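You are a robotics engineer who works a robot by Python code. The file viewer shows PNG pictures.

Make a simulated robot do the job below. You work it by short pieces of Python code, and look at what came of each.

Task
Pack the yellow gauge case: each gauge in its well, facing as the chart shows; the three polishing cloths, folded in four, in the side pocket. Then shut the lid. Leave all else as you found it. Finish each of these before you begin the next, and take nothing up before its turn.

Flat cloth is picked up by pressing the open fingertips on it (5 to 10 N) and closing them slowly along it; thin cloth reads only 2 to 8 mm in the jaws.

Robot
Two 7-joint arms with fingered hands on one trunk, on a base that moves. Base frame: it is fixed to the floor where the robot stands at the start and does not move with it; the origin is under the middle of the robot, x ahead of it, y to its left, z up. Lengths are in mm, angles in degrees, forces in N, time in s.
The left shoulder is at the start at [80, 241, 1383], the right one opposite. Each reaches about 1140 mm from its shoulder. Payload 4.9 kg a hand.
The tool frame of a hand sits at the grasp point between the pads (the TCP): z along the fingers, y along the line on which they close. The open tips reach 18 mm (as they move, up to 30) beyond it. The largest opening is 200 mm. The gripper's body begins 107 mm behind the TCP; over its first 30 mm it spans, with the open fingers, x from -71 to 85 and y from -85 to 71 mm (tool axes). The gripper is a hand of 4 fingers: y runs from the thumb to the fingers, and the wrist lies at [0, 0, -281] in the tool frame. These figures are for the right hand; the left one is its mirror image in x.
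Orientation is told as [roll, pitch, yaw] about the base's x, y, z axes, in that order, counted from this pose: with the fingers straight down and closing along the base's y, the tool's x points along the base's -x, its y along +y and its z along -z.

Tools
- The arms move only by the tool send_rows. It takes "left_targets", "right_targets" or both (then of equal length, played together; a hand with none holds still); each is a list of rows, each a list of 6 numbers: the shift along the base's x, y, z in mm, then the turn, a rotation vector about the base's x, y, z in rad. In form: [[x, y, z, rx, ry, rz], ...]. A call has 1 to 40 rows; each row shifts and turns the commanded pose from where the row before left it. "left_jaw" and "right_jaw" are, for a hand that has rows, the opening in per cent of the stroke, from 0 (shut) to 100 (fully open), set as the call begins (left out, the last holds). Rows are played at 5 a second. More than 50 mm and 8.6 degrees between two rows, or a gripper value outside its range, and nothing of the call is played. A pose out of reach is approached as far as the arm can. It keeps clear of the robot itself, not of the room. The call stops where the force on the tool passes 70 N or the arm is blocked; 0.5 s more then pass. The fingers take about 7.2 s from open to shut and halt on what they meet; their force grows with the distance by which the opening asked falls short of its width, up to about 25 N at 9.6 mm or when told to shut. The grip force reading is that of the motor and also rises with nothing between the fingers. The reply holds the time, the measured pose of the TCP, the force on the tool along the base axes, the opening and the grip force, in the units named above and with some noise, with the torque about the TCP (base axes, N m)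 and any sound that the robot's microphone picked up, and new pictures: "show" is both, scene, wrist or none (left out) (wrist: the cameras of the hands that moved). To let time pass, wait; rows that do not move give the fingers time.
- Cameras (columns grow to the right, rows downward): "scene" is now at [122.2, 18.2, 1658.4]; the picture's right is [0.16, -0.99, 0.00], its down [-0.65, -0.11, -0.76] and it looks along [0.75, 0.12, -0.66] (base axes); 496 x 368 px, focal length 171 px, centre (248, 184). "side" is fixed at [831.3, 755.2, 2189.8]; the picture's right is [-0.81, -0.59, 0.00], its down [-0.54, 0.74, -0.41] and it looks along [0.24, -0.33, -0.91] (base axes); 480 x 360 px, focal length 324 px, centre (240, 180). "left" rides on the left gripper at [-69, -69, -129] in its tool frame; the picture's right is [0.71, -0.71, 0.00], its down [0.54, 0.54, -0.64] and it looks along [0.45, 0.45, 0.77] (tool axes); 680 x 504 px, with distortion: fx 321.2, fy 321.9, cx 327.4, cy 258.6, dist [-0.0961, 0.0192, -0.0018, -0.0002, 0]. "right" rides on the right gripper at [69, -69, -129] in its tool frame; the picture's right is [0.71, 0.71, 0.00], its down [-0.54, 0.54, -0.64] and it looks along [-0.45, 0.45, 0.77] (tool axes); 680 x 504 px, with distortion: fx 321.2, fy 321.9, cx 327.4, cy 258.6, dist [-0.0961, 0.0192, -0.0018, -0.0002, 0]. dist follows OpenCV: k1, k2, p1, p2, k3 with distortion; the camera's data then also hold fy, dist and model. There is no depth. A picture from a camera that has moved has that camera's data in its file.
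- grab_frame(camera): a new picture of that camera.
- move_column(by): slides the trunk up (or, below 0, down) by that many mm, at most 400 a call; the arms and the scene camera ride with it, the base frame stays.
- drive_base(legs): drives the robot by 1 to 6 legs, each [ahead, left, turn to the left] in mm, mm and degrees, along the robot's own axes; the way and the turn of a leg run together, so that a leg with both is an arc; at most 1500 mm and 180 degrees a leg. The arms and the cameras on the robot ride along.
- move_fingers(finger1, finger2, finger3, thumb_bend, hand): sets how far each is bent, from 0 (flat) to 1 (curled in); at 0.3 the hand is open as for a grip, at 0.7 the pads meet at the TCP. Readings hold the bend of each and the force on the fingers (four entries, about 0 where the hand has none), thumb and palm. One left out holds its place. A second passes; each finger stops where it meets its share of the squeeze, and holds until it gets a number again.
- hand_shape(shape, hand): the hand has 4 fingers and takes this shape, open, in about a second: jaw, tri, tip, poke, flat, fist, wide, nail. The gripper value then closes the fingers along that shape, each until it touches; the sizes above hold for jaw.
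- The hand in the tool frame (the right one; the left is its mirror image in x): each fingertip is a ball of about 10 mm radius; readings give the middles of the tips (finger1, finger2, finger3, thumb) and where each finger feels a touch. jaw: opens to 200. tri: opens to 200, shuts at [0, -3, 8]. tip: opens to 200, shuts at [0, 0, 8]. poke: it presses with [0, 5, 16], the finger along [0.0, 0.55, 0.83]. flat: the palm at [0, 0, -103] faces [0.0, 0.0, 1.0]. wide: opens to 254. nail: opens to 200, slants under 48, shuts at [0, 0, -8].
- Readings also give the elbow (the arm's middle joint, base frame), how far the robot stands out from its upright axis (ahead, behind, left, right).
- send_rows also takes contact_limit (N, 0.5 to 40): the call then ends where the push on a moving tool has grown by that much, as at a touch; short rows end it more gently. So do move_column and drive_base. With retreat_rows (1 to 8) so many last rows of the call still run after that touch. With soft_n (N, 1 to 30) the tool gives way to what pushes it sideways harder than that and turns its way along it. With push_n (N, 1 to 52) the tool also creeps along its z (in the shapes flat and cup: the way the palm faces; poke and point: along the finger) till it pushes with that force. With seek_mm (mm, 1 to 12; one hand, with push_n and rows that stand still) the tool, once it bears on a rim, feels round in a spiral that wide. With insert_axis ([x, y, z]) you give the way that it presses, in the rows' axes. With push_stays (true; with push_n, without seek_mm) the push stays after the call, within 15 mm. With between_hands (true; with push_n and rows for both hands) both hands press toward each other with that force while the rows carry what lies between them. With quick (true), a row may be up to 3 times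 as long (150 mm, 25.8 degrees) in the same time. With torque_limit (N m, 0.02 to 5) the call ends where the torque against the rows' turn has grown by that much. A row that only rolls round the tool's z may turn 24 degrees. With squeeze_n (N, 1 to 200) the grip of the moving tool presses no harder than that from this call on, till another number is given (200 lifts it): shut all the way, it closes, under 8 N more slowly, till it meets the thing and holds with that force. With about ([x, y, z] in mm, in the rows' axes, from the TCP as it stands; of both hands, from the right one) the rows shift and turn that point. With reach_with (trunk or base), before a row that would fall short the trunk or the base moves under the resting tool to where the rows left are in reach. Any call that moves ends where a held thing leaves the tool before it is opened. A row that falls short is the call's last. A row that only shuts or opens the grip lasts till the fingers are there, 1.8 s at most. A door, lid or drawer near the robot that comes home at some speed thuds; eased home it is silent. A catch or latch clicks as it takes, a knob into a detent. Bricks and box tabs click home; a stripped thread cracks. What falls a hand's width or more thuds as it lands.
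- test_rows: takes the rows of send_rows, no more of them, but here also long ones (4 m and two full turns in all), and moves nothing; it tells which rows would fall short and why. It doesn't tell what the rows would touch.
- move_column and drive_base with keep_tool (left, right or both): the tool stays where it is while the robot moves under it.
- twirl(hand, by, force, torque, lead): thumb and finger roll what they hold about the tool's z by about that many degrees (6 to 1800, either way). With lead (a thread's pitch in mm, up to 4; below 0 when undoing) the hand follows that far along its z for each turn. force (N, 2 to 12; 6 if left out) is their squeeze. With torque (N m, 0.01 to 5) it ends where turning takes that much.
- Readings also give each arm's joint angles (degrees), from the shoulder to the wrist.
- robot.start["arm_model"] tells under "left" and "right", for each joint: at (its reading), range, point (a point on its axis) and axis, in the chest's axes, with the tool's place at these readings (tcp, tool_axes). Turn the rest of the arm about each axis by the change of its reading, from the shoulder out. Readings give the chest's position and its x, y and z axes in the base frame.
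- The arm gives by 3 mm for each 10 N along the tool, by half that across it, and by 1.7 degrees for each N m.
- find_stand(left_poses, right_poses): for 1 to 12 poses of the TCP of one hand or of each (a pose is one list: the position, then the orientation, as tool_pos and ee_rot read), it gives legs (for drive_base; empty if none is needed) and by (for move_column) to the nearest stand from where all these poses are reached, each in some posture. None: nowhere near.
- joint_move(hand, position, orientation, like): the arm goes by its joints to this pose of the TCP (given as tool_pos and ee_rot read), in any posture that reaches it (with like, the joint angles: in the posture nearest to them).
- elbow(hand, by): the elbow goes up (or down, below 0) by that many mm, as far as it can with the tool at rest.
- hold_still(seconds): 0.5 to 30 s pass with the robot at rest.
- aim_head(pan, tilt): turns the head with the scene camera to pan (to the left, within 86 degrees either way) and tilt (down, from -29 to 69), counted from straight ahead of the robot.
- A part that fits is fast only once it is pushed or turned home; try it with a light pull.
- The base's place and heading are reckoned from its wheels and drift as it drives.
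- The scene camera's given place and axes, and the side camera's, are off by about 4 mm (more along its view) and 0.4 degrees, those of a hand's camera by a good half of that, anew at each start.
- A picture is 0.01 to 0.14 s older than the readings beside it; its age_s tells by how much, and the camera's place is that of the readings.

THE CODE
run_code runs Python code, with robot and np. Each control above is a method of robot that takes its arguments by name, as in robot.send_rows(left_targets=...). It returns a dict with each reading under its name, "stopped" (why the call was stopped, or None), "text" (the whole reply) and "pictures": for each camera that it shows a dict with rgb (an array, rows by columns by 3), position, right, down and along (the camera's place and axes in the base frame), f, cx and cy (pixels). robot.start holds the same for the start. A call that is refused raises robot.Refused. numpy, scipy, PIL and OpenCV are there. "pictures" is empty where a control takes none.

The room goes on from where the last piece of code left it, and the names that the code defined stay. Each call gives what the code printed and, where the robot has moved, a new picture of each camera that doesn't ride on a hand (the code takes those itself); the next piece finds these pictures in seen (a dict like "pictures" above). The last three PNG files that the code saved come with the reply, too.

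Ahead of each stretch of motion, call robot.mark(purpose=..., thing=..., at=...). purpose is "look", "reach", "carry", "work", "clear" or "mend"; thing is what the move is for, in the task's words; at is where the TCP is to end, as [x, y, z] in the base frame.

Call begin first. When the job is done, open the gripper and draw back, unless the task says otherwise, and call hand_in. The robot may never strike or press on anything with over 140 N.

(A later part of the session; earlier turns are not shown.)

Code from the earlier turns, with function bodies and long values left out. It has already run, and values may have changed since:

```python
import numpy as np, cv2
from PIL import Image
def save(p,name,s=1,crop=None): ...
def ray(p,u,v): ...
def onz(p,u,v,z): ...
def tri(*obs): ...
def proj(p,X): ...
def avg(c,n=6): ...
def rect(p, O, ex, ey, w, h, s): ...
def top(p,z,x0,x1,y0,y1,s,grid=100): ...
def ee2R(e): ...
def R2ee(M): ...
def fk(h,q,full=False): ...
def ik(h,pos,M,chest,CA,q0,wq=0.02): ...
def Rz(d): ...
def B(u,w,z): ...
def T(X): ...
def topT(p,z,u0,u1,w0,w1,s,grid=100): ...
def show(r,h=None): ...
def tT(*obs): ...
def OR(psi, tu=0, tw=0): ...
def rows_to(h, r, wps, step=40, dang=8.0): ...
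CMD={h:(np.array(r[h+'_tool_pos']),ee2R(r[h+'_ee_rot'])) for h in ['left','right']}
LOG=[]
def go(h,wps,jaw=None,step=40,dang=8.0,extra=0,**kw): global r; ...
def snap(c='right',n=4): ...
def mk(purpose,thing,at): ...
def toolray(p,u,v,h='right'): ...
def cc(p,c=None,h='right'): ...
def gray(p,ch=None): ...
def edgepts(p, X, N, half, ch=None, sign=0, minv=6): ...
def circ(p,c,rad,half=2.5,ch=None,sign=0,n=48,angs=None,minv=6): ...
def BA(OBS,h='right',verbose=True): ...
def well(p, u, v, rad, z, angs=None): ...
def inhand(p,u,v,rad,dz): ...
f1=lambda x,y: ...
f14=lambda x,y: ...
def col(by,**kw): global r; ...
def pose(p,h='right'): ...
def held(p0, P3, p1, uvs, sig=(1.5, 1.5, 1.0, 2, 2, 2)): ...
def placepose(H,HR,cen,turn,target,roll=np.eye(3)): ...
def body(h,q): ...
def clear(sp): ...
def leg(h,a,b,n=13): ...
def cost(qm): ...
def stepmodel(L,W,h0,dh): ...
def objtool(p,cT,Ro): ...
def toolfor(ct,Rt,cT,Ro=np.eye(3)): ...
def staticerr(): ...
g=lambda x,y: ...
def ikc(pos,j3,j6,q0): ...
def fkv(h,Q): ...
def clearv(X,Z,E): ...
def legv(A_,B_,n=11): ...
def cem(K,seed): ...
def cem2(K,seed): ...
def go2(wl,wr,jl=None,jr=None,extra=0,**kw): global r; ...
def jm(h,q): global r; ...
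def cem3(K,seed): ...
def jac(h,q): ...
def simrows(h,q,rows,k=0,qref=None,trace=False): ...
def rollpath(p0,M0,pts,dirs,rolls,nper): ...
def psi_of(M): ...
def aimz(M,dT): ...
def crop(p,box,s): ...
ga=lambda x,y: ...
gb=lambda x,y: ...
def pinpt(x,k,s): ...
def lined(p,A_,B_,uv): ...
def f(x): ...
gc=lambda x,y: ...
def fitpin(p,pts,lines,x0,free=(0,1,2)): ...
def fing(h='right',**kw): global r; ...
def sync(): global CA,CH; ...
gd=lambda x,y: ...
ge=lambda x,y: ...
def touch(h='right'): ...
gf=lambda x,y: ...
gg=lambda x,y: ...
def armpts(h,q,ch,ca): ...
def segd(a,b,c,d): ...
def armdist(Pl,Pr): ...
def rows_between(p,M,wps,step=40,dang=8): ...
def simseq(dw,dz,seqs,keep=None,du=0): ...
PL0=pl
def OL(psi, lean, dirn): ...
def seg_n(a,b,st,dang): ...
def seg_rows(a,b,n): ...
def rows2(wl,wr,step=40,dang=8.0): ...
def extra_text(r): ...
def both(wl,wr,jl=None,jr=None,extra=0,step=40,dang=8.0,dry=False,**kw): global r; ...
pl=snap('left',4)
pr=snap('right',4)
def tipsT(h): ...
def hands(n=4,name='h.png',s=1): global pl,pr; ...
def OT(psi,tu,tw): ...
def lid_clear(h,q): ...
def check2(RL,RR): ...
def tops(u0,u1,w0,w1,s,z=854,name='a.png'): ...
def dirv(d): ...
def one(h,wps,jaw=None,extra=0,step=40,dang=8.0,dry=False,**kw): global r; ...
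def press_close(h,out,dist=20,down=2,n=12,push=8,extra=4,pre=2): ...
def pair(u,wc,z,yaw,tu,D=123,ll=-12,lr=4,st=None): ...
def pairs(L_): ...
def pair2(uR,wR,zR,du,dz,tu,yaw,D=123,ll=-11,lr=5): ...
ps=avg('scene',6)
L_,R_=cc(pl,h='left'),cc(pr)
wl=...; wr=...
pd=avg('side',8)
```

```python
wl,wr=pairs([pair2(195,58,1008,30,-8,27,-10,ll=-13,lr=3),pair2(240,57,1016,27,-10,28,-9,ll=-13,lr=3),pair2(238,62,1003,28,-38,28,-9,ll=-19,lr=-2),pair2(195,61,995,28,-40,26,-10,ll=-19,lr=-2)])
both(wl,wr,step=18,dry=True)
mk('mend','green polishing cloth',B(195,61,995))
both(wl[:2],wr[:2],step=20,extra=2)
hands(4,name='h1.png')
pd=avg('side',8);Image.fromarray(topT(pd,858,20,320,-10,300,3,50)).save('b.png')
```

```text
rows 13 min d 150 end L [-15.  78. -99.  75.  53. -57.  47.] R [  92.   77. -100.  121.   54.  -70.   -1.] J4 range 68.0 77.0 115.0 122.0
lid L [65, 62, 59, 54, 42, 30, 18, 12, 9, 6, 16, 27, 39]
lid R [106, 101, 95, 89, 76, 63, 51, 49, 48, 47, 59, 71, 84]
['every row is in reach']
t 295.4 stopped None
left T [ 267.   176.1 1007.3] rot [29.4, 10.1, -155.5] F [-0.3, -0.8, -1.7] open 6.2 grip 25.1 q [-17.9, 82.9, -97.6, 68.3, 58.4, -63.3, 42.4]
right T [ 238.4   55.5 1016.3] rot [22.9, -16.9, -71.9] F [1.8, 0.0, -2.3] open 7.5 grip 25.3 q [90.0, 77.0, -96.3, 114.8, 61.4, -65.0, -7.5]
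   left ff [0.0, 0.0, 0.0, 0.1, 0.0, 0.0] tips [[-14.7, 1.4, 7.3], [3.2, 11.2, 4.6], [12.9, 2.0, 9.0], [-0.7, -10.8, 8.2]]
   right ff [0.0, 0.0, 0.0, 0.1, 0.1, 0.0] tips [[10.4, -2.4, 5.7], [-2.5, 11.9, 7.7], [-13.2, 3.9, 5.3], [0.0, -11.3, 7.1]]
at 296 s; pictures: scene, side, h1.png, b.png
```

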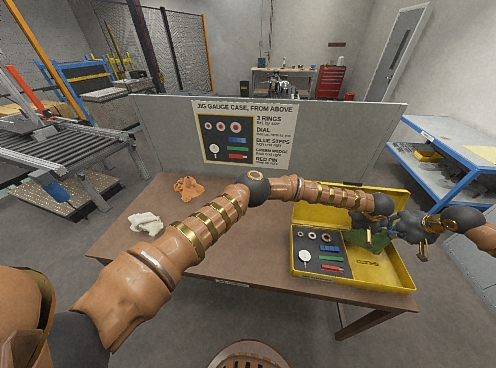

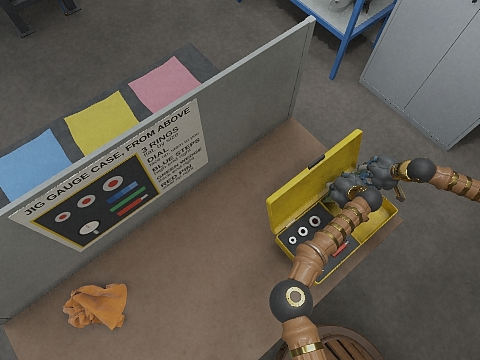

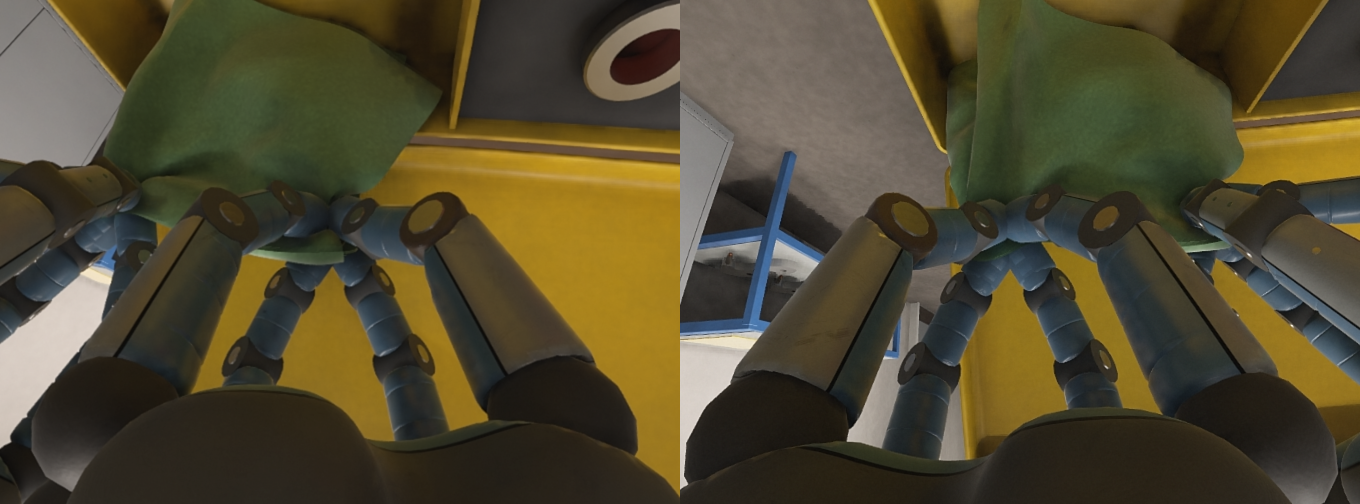

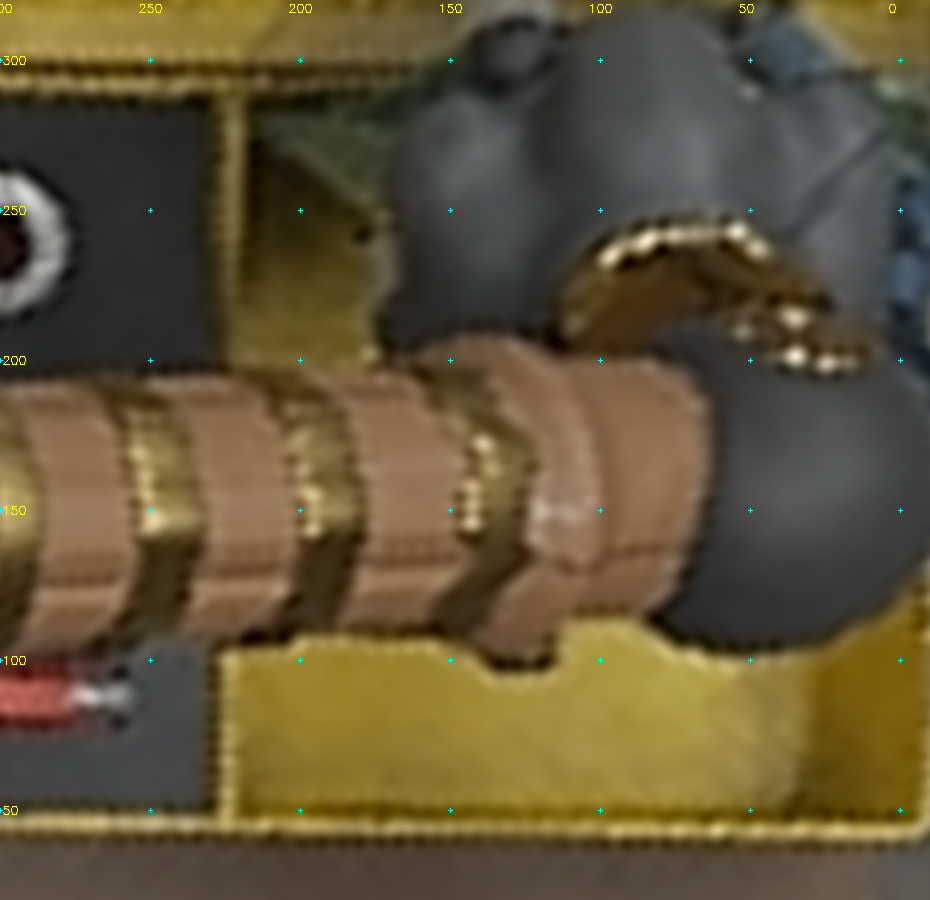

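```python
L_,R_=cc(pl,h='left'),cc(pr)
Image.fromarray(np.vstack([crop(pl,(90,0,470,220),3),crop(pr,(240,0,620,220),3)])).save('a.png')
ps=avg('scene',8);Image.fromarray(crop(ps,(330,200,420,290),10)).save('b.png')
for z in [865,875,885,895,905]:
    X=onz(L_,442,92,z);print(z,T(X).round(0),np.linalg.norm(X-CMD['left'][0]).round(),proj(R_,X).round())
```

```text
865 [295. 225. 865.] 152.0 [526.  84.]
875 [287. 224. 875.] 141.0 [534.  84.]
885 [279. 224. 885.] 131.0 [542.  84.]
895 [270. 224. 895.] 121.0 [552.  85.]
905 [262. 224. 905.] 112.0 [562.  85.]
at 296 s; pictures: a.png, b.png
```

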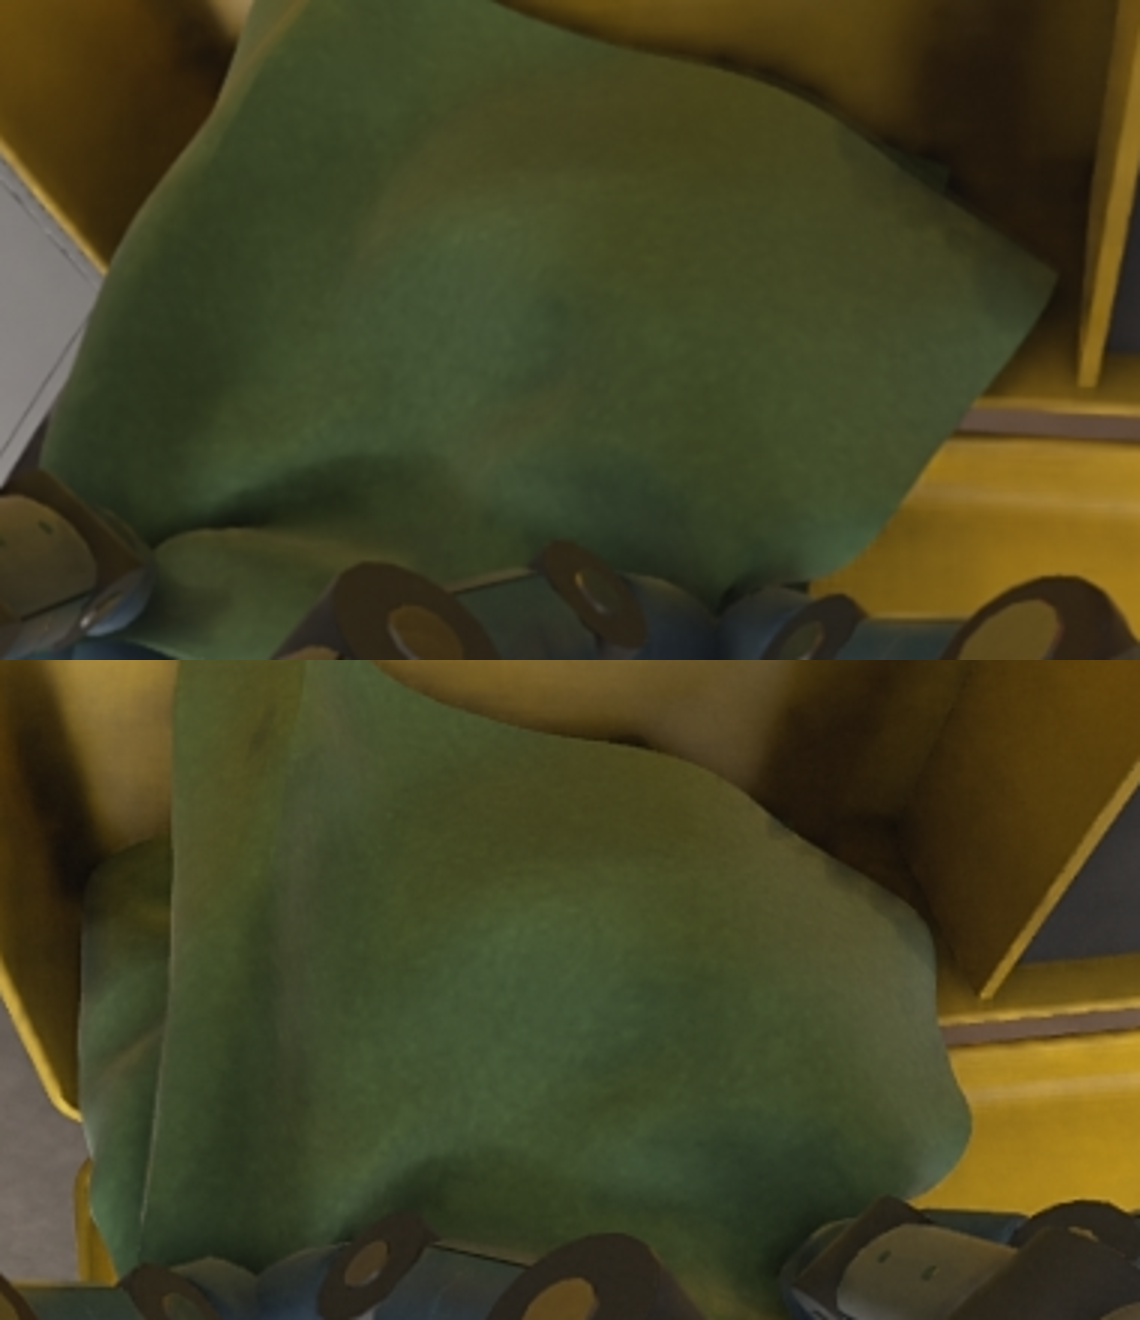

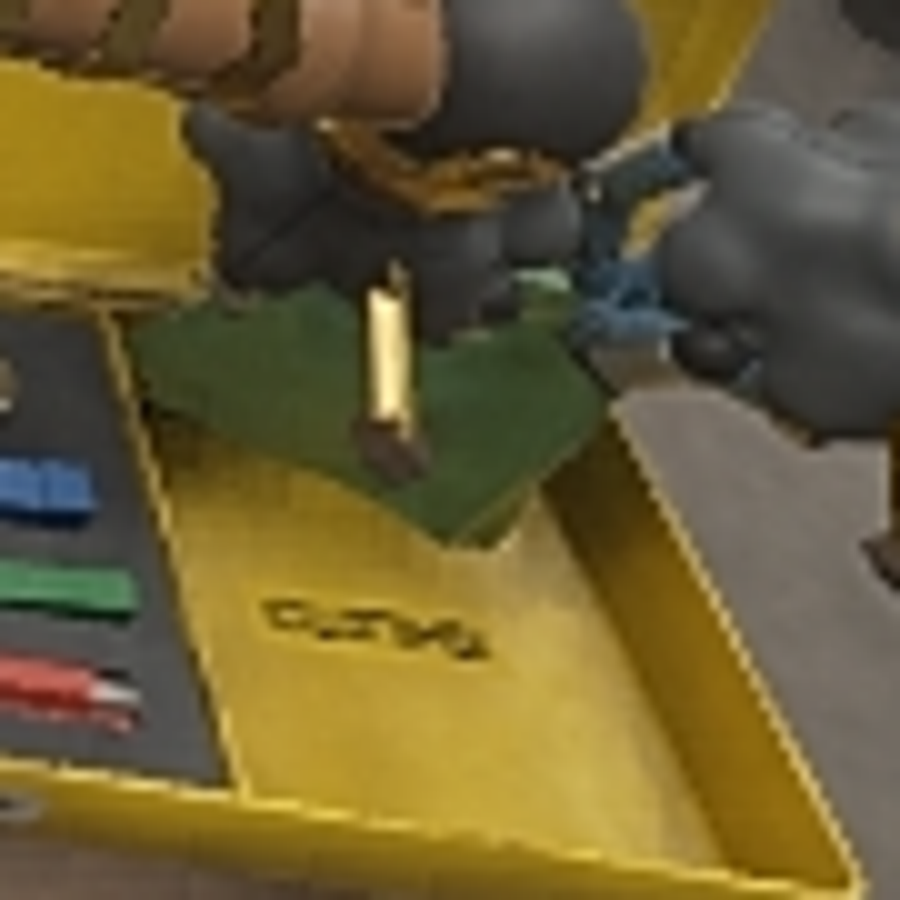

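```python
wl,wr=pairs([pair2(250,56,1036,16,-28,33,-5,ll=-15,lr=1),pair2(283,56,1036,-14,-30,36,0,ll=-15,lr=1),pair2(283,58,1012,-16,-38,36,0,ll=-17,lr=-1),pair2(235,58,1008,4,-40,32,-4,ll=-18,lr=-1),pair2(190,58,998,16,-38,28,-8,ll=-18,lr=-1)])
both(wl,wr,step=18,dry=True)
both(wl[:2],wr[:2],step=18,extra=1)
hands(4,name='h1.png')
ps=avg('scene',8);Image.fromarray(crop(ps,(330,200,420,290),10)).save('b.png')
```

```text
rows 12 min d 149 end L [ -16.   79. -101.   78.   50.  -61.   55.] R [  95.   76. -100.  122.   55.  -67.   -5.] J4 range 70.0 78.0 112.0 122.0
lid L [21, 24, 23, 23, 19, 17, 23, 29, 36, 44, 52, 60]
lid R [53, 52, 37, 22, 21, 16, 29, 42, 56, 68, 80, 93]
['every row is in reach']
t 298.0 stopped None
left T [ 269.1  175.1 1006.4] rot [37.3, 13.8, -144.6] F [-0.3, -1.2, -0.3] open 6.2 grip 25.0 q [-19.8, 82.8, -101.2, 71.2, 46.2, -67.0, 60.5]
right T [ 281.6   54.8 1036. ] rot [27.8, -23.8, -65.4] F [1.2, 1.9, -2.5] open 7.5 grip 24.5 q [89.2, 76.1, -95.2, 112.3, 59.8, -57.4, -17.1]
   left ff [0.0, 0.1, 0.0, 0.1, 0.0, 0.0] tips [[-14.7, 1.4, 7.3], [2.7, 12.3, 5.4], [12.9, 2.0, 9.0], [-0.7, -10.8, 8.2]]
   right ff [0.0, 0.0, 0.0, 0.1, 0.0, 0.0] tips [[10.4, -2.4, 5.7], [-2.5, 11.9, 7.7], [-13.2, 3.9, 5.3], [0.0, -11.3, 7.1]]
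at 298 s; pictures: scene, side, h1.png, b.png
```

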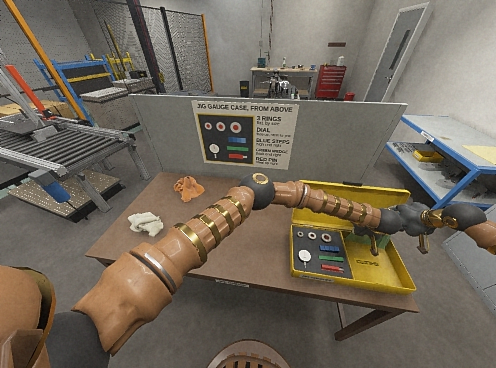

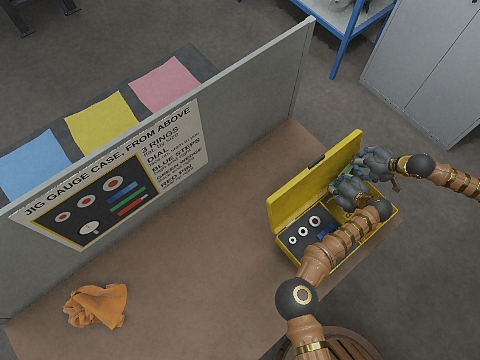

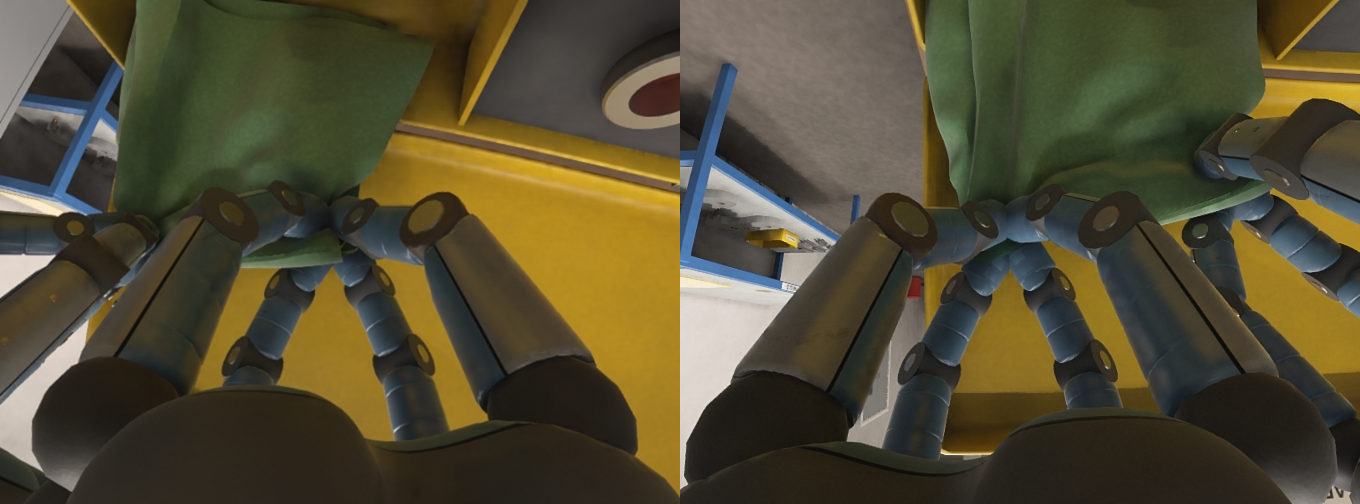

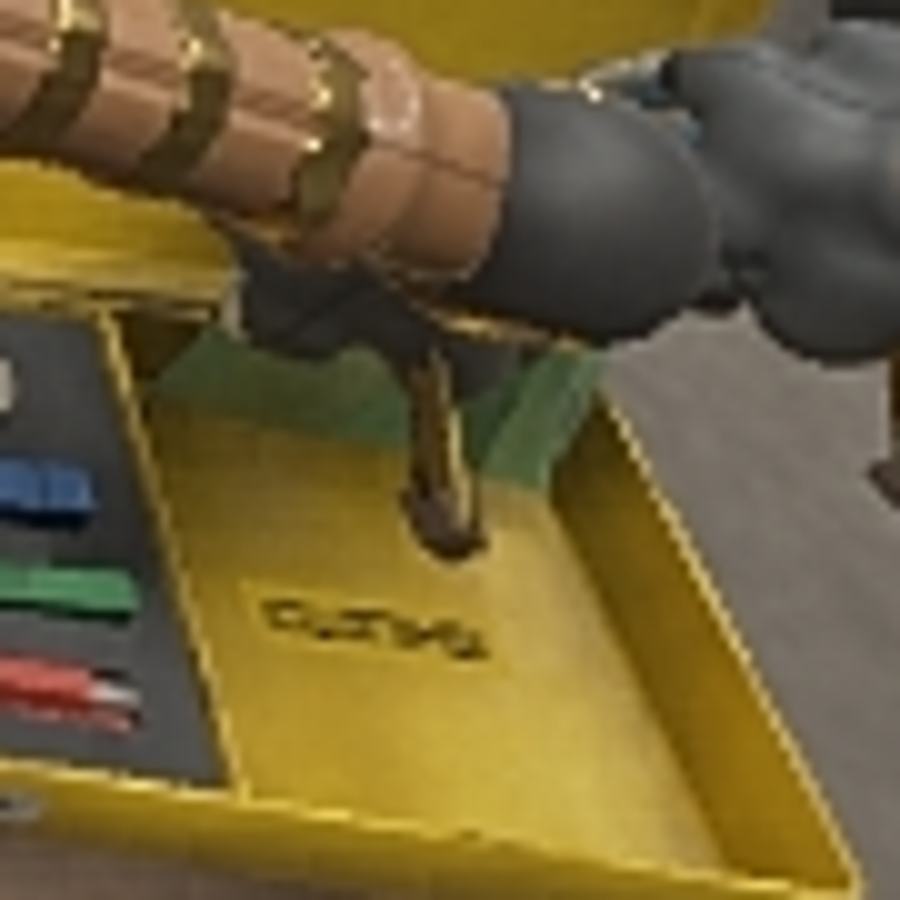

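```python
wl,wr=pairs([pair2(272,58,1014,-9,-36,36,-1,ll=-17,lr=-1),pair2(230,59,1005,2,-38,32,-4,ll=-18,lr=-1),pair2(190,59,994,10,-37,28,-6,ll=-18,lr=-1),pair2(150,58,975,19,-30,23,-8,ll=-16,lr=1),pair2(118,58,950,23,-18,18,-10,ll=-14,lr=3),pair2(96,58,922,24,-3,14,-11)])
mk('carry','green polishing cloth',B(96,58,922))
both(wl,wr,step=22)
hands(4,name='h1.png')
pd=avg('side',8);Image.fromarray(topT(pd,858,20,320,-10,300,3,50)).save('b.png')
```

```text
t 301.3 stopped None
left T [120.1 178.8 920.3] rot [17.8, 2.2, -159.9] F [0.1, -0.9, -1.2] open 6.2 grip 24.6 q [-20.0, 77.6, -99.1, 74.7, 65.5, -66.5, 45.6]
right T [ 94.6  56.9 921.7] rot [14.0, -6.4, -71.2] F [2.9, 0.5, -0.7] open 7.5 grip 24.9 q [101.3, 75.1, -106.9, 120.2, 64.6, -68.5, -10.9]
   left ff [0.0, 0.0, 0.0, 0.0, 0.1, 0.0] tips [[-14.1, 0.9, 8.4], [2.6, 11.0, 5.3], [12.9, 2.0, 9.0], [-0.7, -10.8, 8.2]]
   right ff [0.0, 0.0, 0.0, 0.0, 0.0, 0.1] tips [[10.4, -2.4, 5.7], [-2.5, 11.9, 7.7], [-13.2, 3.9, 5.3], [0.0, -11.3, 7.1]]
at 301 s; pictures: scene, side, h1.png, b.png
```

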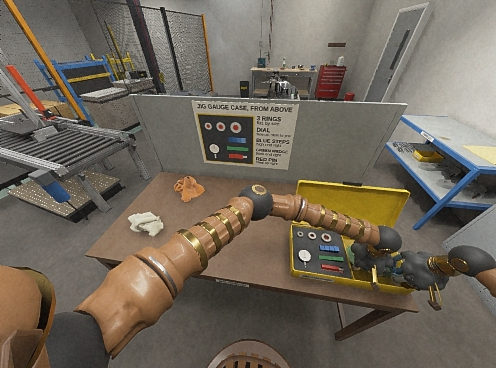

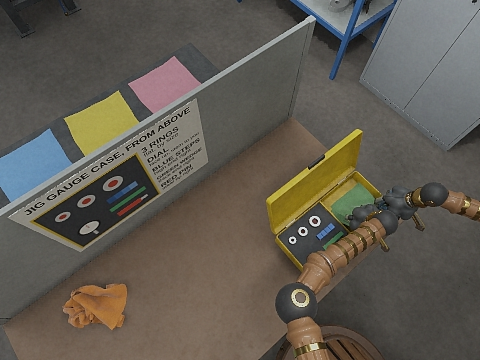

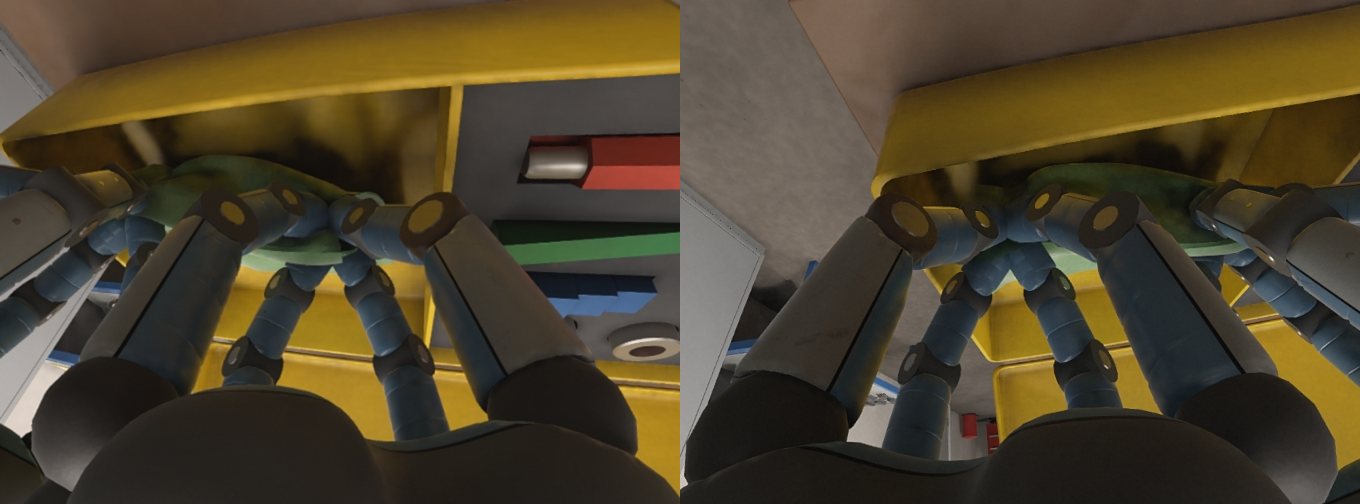

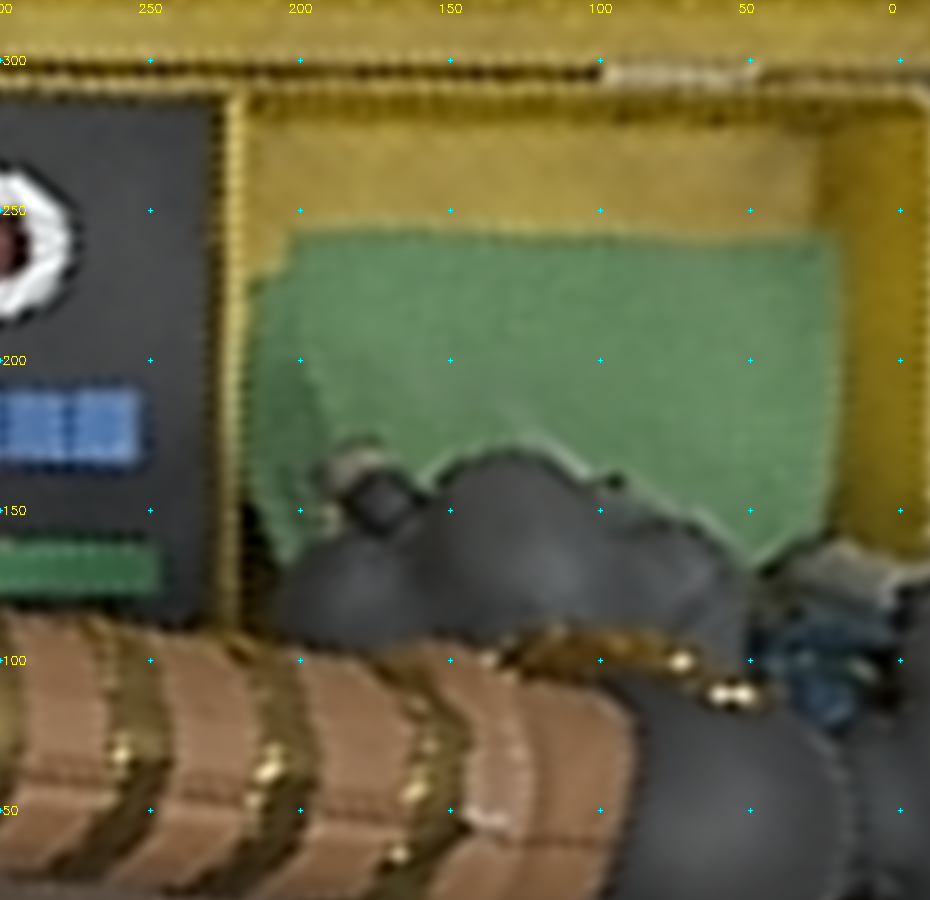

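```python
a,b=CMD['left'],CMD['right']
up=np.array([0,0,1.])
wl=[(a[0]+up*8+dirv(90)*2,a[1],2.1),(a[0]+up*60+dirv(90)*20,a[1],27),(B(125,330,1060),OR(-138,5,-8))]
wr=[(b[0]+up*9,b[1]),(b[0]+up*60,b[1]),(B(100,130,1060),OR(-48,3,3))]
mk('clear','green polishing cloth',B(100,130,1060))
both(wl,wr,jl=30,jr=30,extra=1)
hands(6,name='h1.png')
pd=avg('side',8)
Image.fromarray(np.hstack([topT(cc(pr),862,20,320,-10,300,2.2,50),topT(pd,862,20,320,-10,300,2.2,50)])).save('b.png')
```

```text
t 305.1 stopped None
left T [ 125.5  330.9 1060.5] rot [9.3, -1.7, -152.6] F [0.8, 0.9, -0.7] open 60.2 grip 0.0 q [-1.4, 86.0, -91.7, 97.0, 79.5, -81.5, 51.1]
right T [  98.3  129.2 1060.3] rot [4.5, 0.3, -62.5] F [0.9, -1.2, -1.4] open 59.8 grip 0.1 q [89.3, 87.1, -93.8, 124.4, 86.0, -84.0, -6.8]
   left ff [0.1, 0.0, 0.0, 0.0, 0.1, 0.0] tips [[-40.3, -0.1, 8.0], [0.2, 40.6, 7.6], [40.6, 0.0, 8.0], [-0.3, -39.5, 7.6]]
   right ff [0.1, 0.0, 0.0, 0.0, 0.0, 0.1] tips [[40.1, -0.1, 7.9], [0.0, 38.1, 7.9], [-40.1, -0.1, 7.8], [-0.5, -39.9, 7.8]]
at 305 s; pictures: scene, side, h1.png, b.png
```

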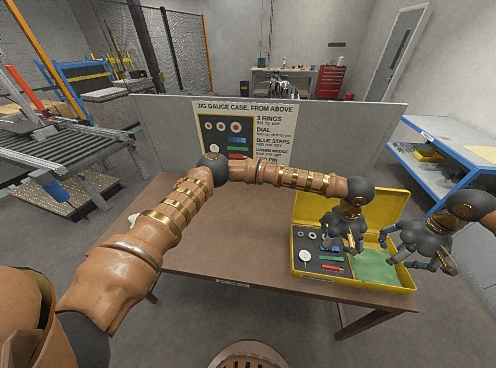

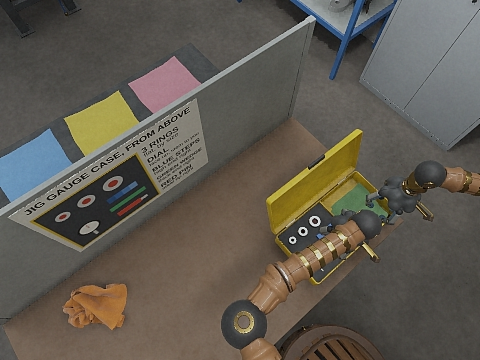

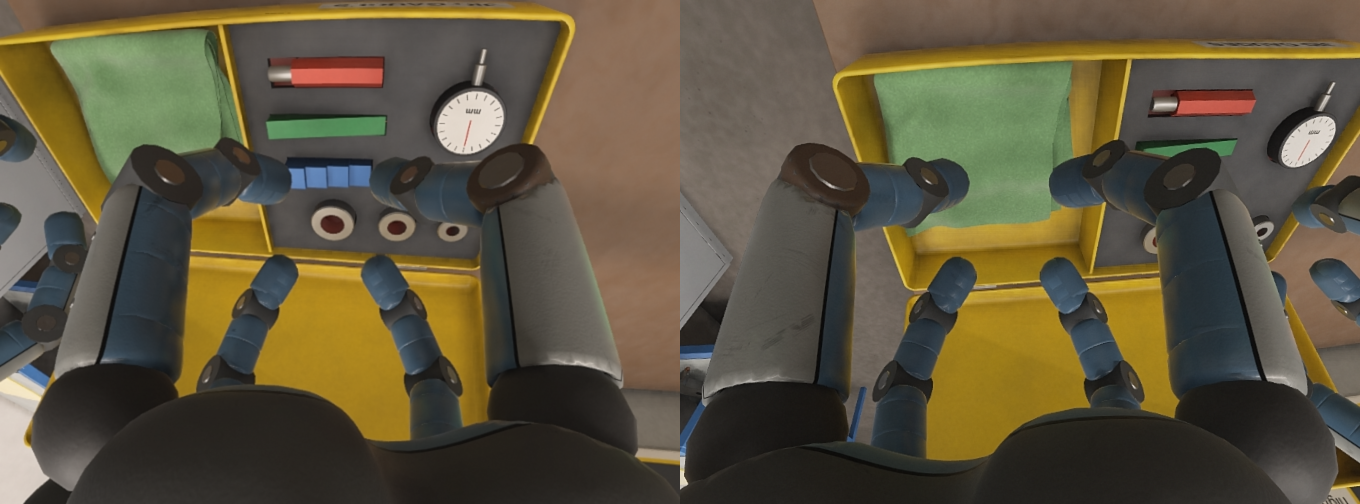

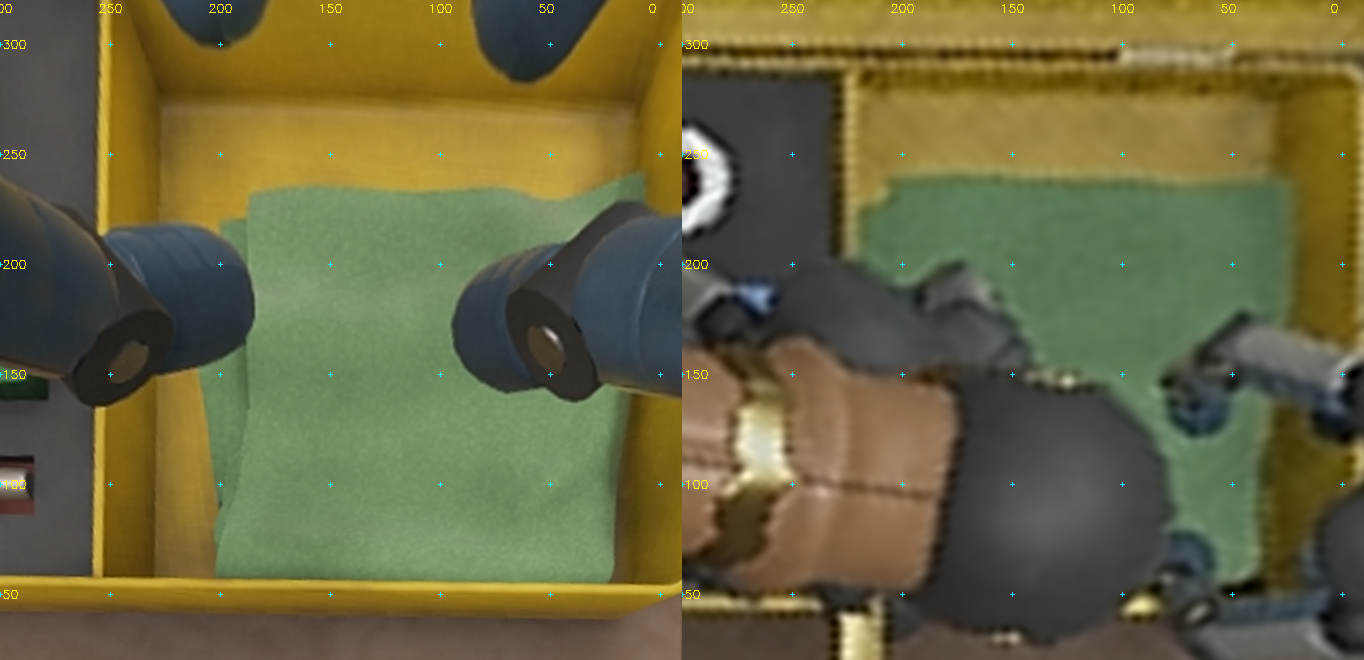

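```python
Image.fromarray(crop(pl,(30,10,280,220),4)).save('c.png')
PG=(pl,pr)
A_=crop(PL0,(245,45,405,175),7)
print([(i,c,T(p['position']).round()) for i,(c,p) in enumerate(LOG)][-40:])
Image.fromarray(A_).save('a.png')
Image.fromarray(topT(PL0,870,80,330,1130,1450,3.5,50)).save('b.png')
```

```text
[(68, 'left', array([ 246.,  965., 1129.])), (69, 'right', array([ -25.,  946., 1109.])), (70, 'left', array([ 253.,  968., 1008.])), (71, 'right', array([-16., 954., 993.])), (72, 'left', array([ 270.,  969., 1008.])), (73, 'right', array([-33., 954., 992.])), (74, 'left', array([ 273.,  965., 1078.])), (75, 'right', array([ -35.,  950., 1061.])), (76, 'left', array([ 273.,  945., 1183.])), (77, 'right', array([ -36.,  944., 1167.])), (78, 'left', array([ 274.,  579., 1009.])), (79, 'right', array([-36., 582., 994.])), (80, 'left', array([ 117.,  875., 1102.])), (81, 'right', array([ 116.,  644., 1103.])), (82, 'left', array([ 117.,  875., 1102.])), (83, 'right', array([ 116.,  628., 1000.])), (84, 'left', array([104., 771., 999.])), (85, 'right', array([ 117.,  603., 1003.])), (86, 'left', array([ 106.,  748., 1000.])), (87, 'right', array([ 117.,  603., 1003.])), (88, 'left', array([ 113.,  770., 1187.])), (89, 'right', array([ 110.,  612., 1186.])), (90, 'left', array([ 113.,  770., 1187.])), (91, 'right', array([ 110.,  612., 1186.])), (92, 'left', array([ 124.,  209., 1225.])), (93, 'right', array([ 121.,   47., 1227.])), (94, 'left', array([ 118.,  192., 1103.])), (95, 'right', array([ 106.,   41., 1104.])), (96, 'left', array([  44.,  216., 1049.])), (97, 'right', array([  17.,   65., 1064.])), (98, 'left', array([  56.,  233., 1019.])), (99, 'right', array([  20.,   88., 1063.])), (100, 'left', array([ 126.,  221., 1072.])), (101, 'right', array([  91.,   74., 1084.])),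 (102, 'left', array([ 115.,  198., 1048.])), (103, 'right', array([ 126.,   54., 1083.])), (104, 'left', array([1.000e+00, 2.240e+02, 1.019e+03])), (105, 'right', array([ -33.,   71., 1022.])), (106, 'left', array([  18.,  353., 1178.])), (107, 'right', array([  -7.,  128., 1184.]))]
at 305 s; pictures: c.png, a.png, b.png
```

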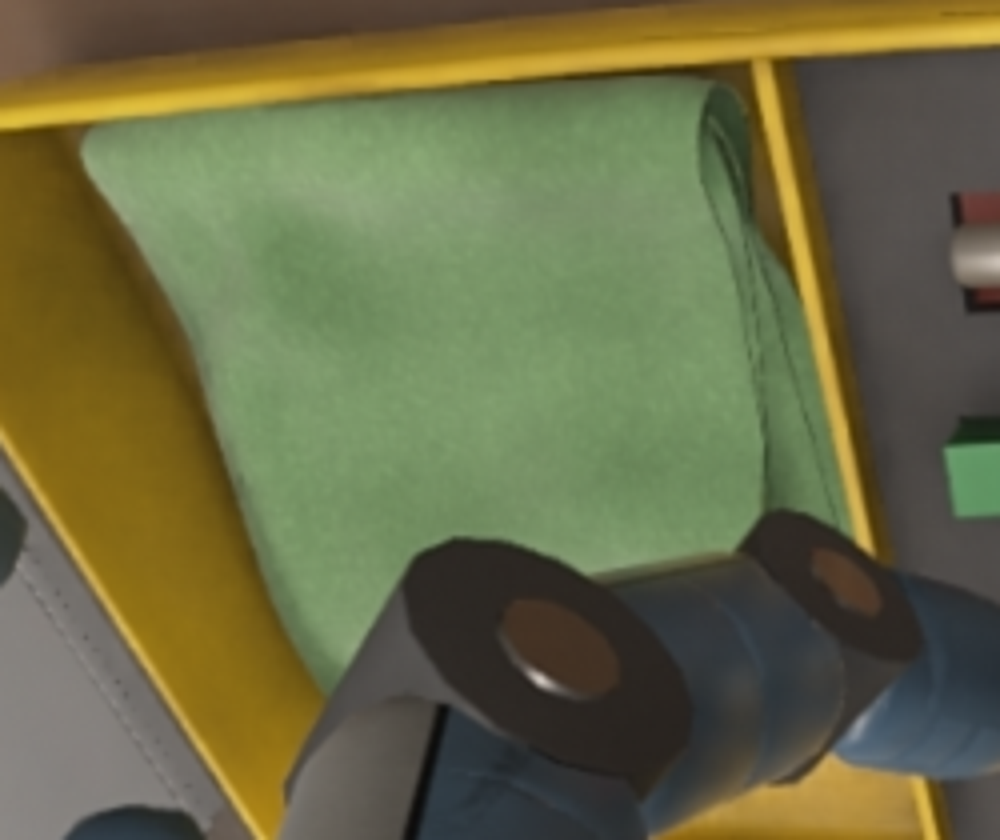

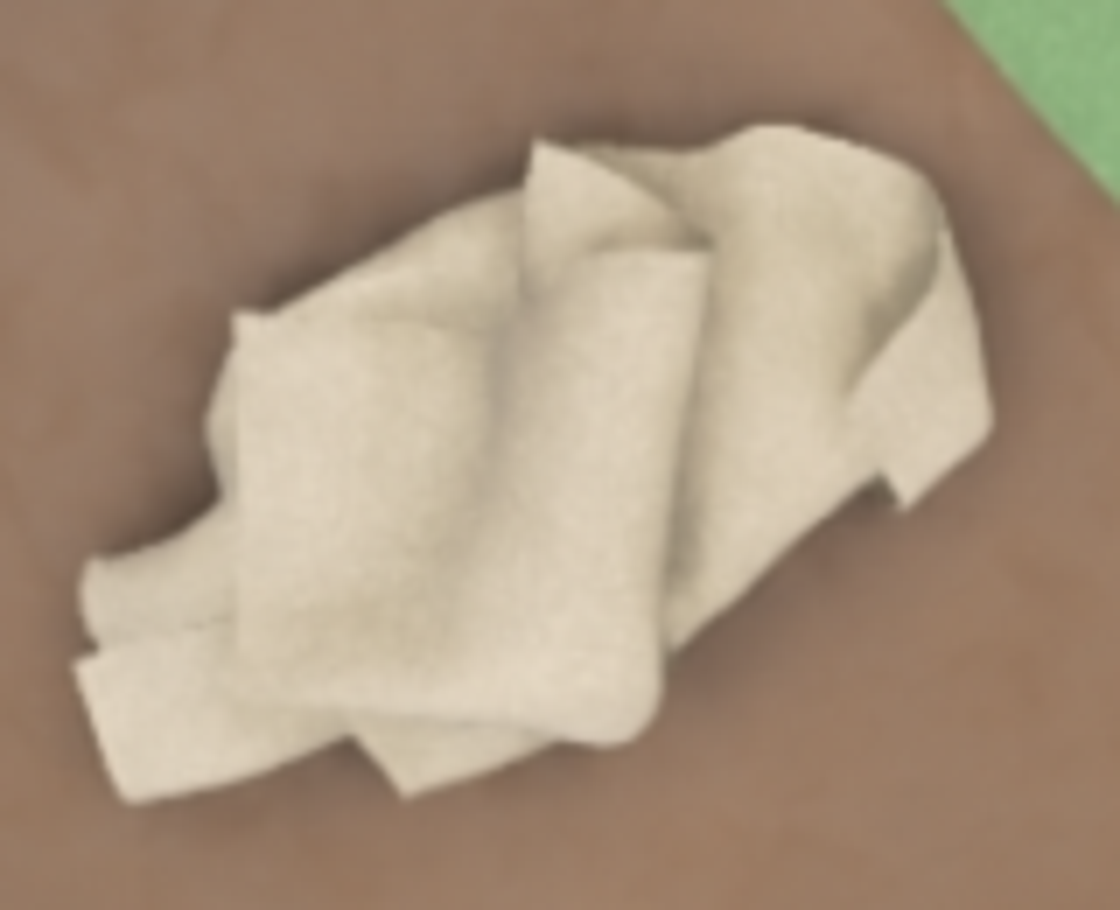

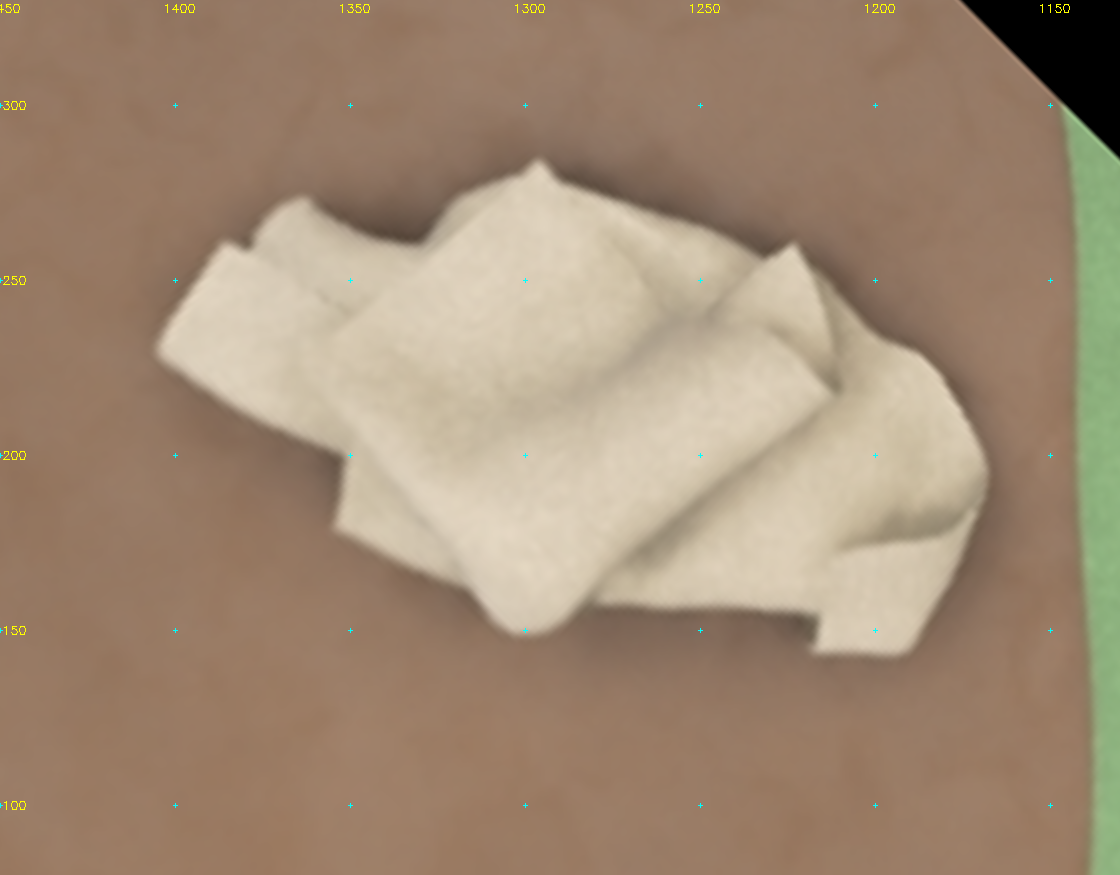

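```python
ML=OR(-135,0,0)
wp=[(B(140,700,1075),OR(-135,2,-4)),(B(165,1240,1005),ML)]
one('left',wp,step=46,dry=True)
mk('reach','cream polishing cloth',B(165,1240,1005))
one('left',wp,step=46,extra=1)
pl=snap('left',8);PC1=pl;save(pl,'l.png',2)
```

```text
rows 21 min d 263 end L [  85.   88. -100.   96.   87.  -80.  -34.] R [ 89.  87. -94. 124.  86. -84.  -7.] J4 range 96.0 127.0 124.0 124.0
lid L [151, 149, 148, 147, 154, 168, 188, 212, 239, 271, 306, 342, 380, 420, 460, 500, 542, 583, 625, 668, 710]
lid R [177, 177, 177, 177, 177, 177, 177, 177, 177, 177, 177, 177, 177, 177, 177, 177, 177, 177, 177, 177, 177]
['every row is in reach']
t 310.5 stopped None
left T [ 165.4 1240.6 1005.9] rot [0.3, -0.1, -149.1] F [0.8, 0.8, -0.7] open 60.2 grip 0.0 q [84.8, 88.7, -100.6, 95.9, 87.8, -79.2, -33.1]
   ff [0.0, 0.0, 0.0, 0.1, 0.0, 0.0] tips [[-40.3, -0.1, 8.0], [0.2, 40.6, 7.6], [40.6, 0.0, 8.0], [-0.3, -39.5, 7.6]] []
at 311 s; pictures: scene, side, l.png
```

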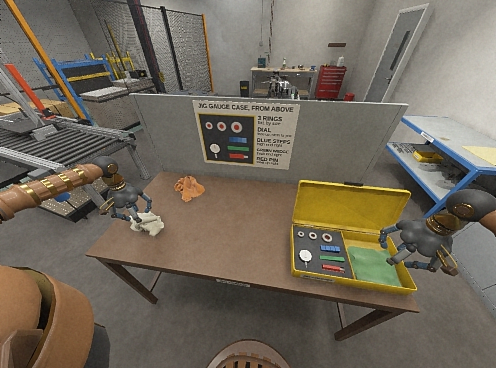

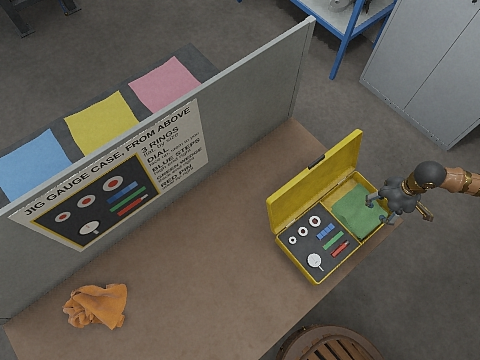

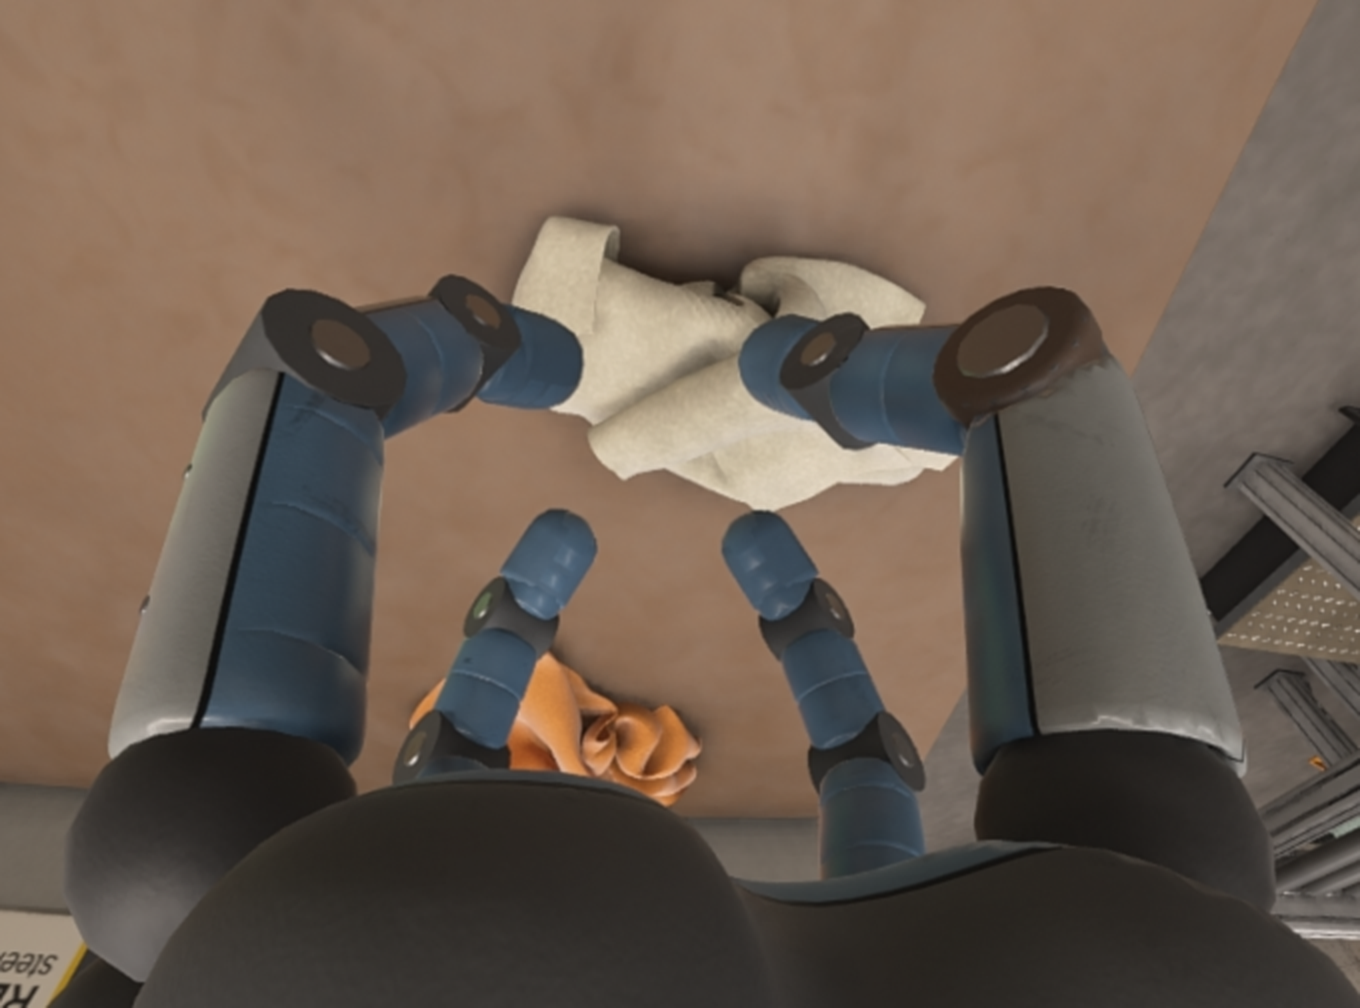

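```python
def enh(a,lo=120,hi=235):
    return np.clip((a.astype(float)-lo)/(hi-lo)*255,0,255).astype(np.uint8)
def around(p,Xt,rad,size=600,h=None):
    X=B(*Xt);c=proj(p,X);d=np.linalg.norm(X-np.array(p['position']));hw=int(rad*p['f']/d*1.15)
    x0,y0=int(c[0]-hw),int(c[1]-hw)
    im=Image.fromarray(p['rgb']).crop((x0,y0,x0+2*hw,y0+2*hw)).resize((size,size),Image.BICUBIC)
    return np.array(im),(x0,y0,size/(2*hw))
Image.fromarray(enh(crop(PC1,(240,90,500,270),5))).save('a.png')
ims=[]
for i in [69,75,77,71]:
    a,o=around(LOG[i][1],(210,1285,875),140,640);ims.append(enh(a,90,235));print(i,o)
Image.fromarray(np.vstack([np.hstack(ims[:2]),np.hstack(ims[2:])])).save('b.png')
Image.fromarray(enh(crop(PL0,(245,45,405,175),7),140,235)).save('c.png')
```

```text
69 (492, 164, 2.9357798165137616)
75 (512, 196, 2.831858407079646)
77 (493, 133, 3.1683168316831685)
71 (560, 237, 2.6016260162601625)
at 311 s; pictures: a.png, b.png, c.png
```

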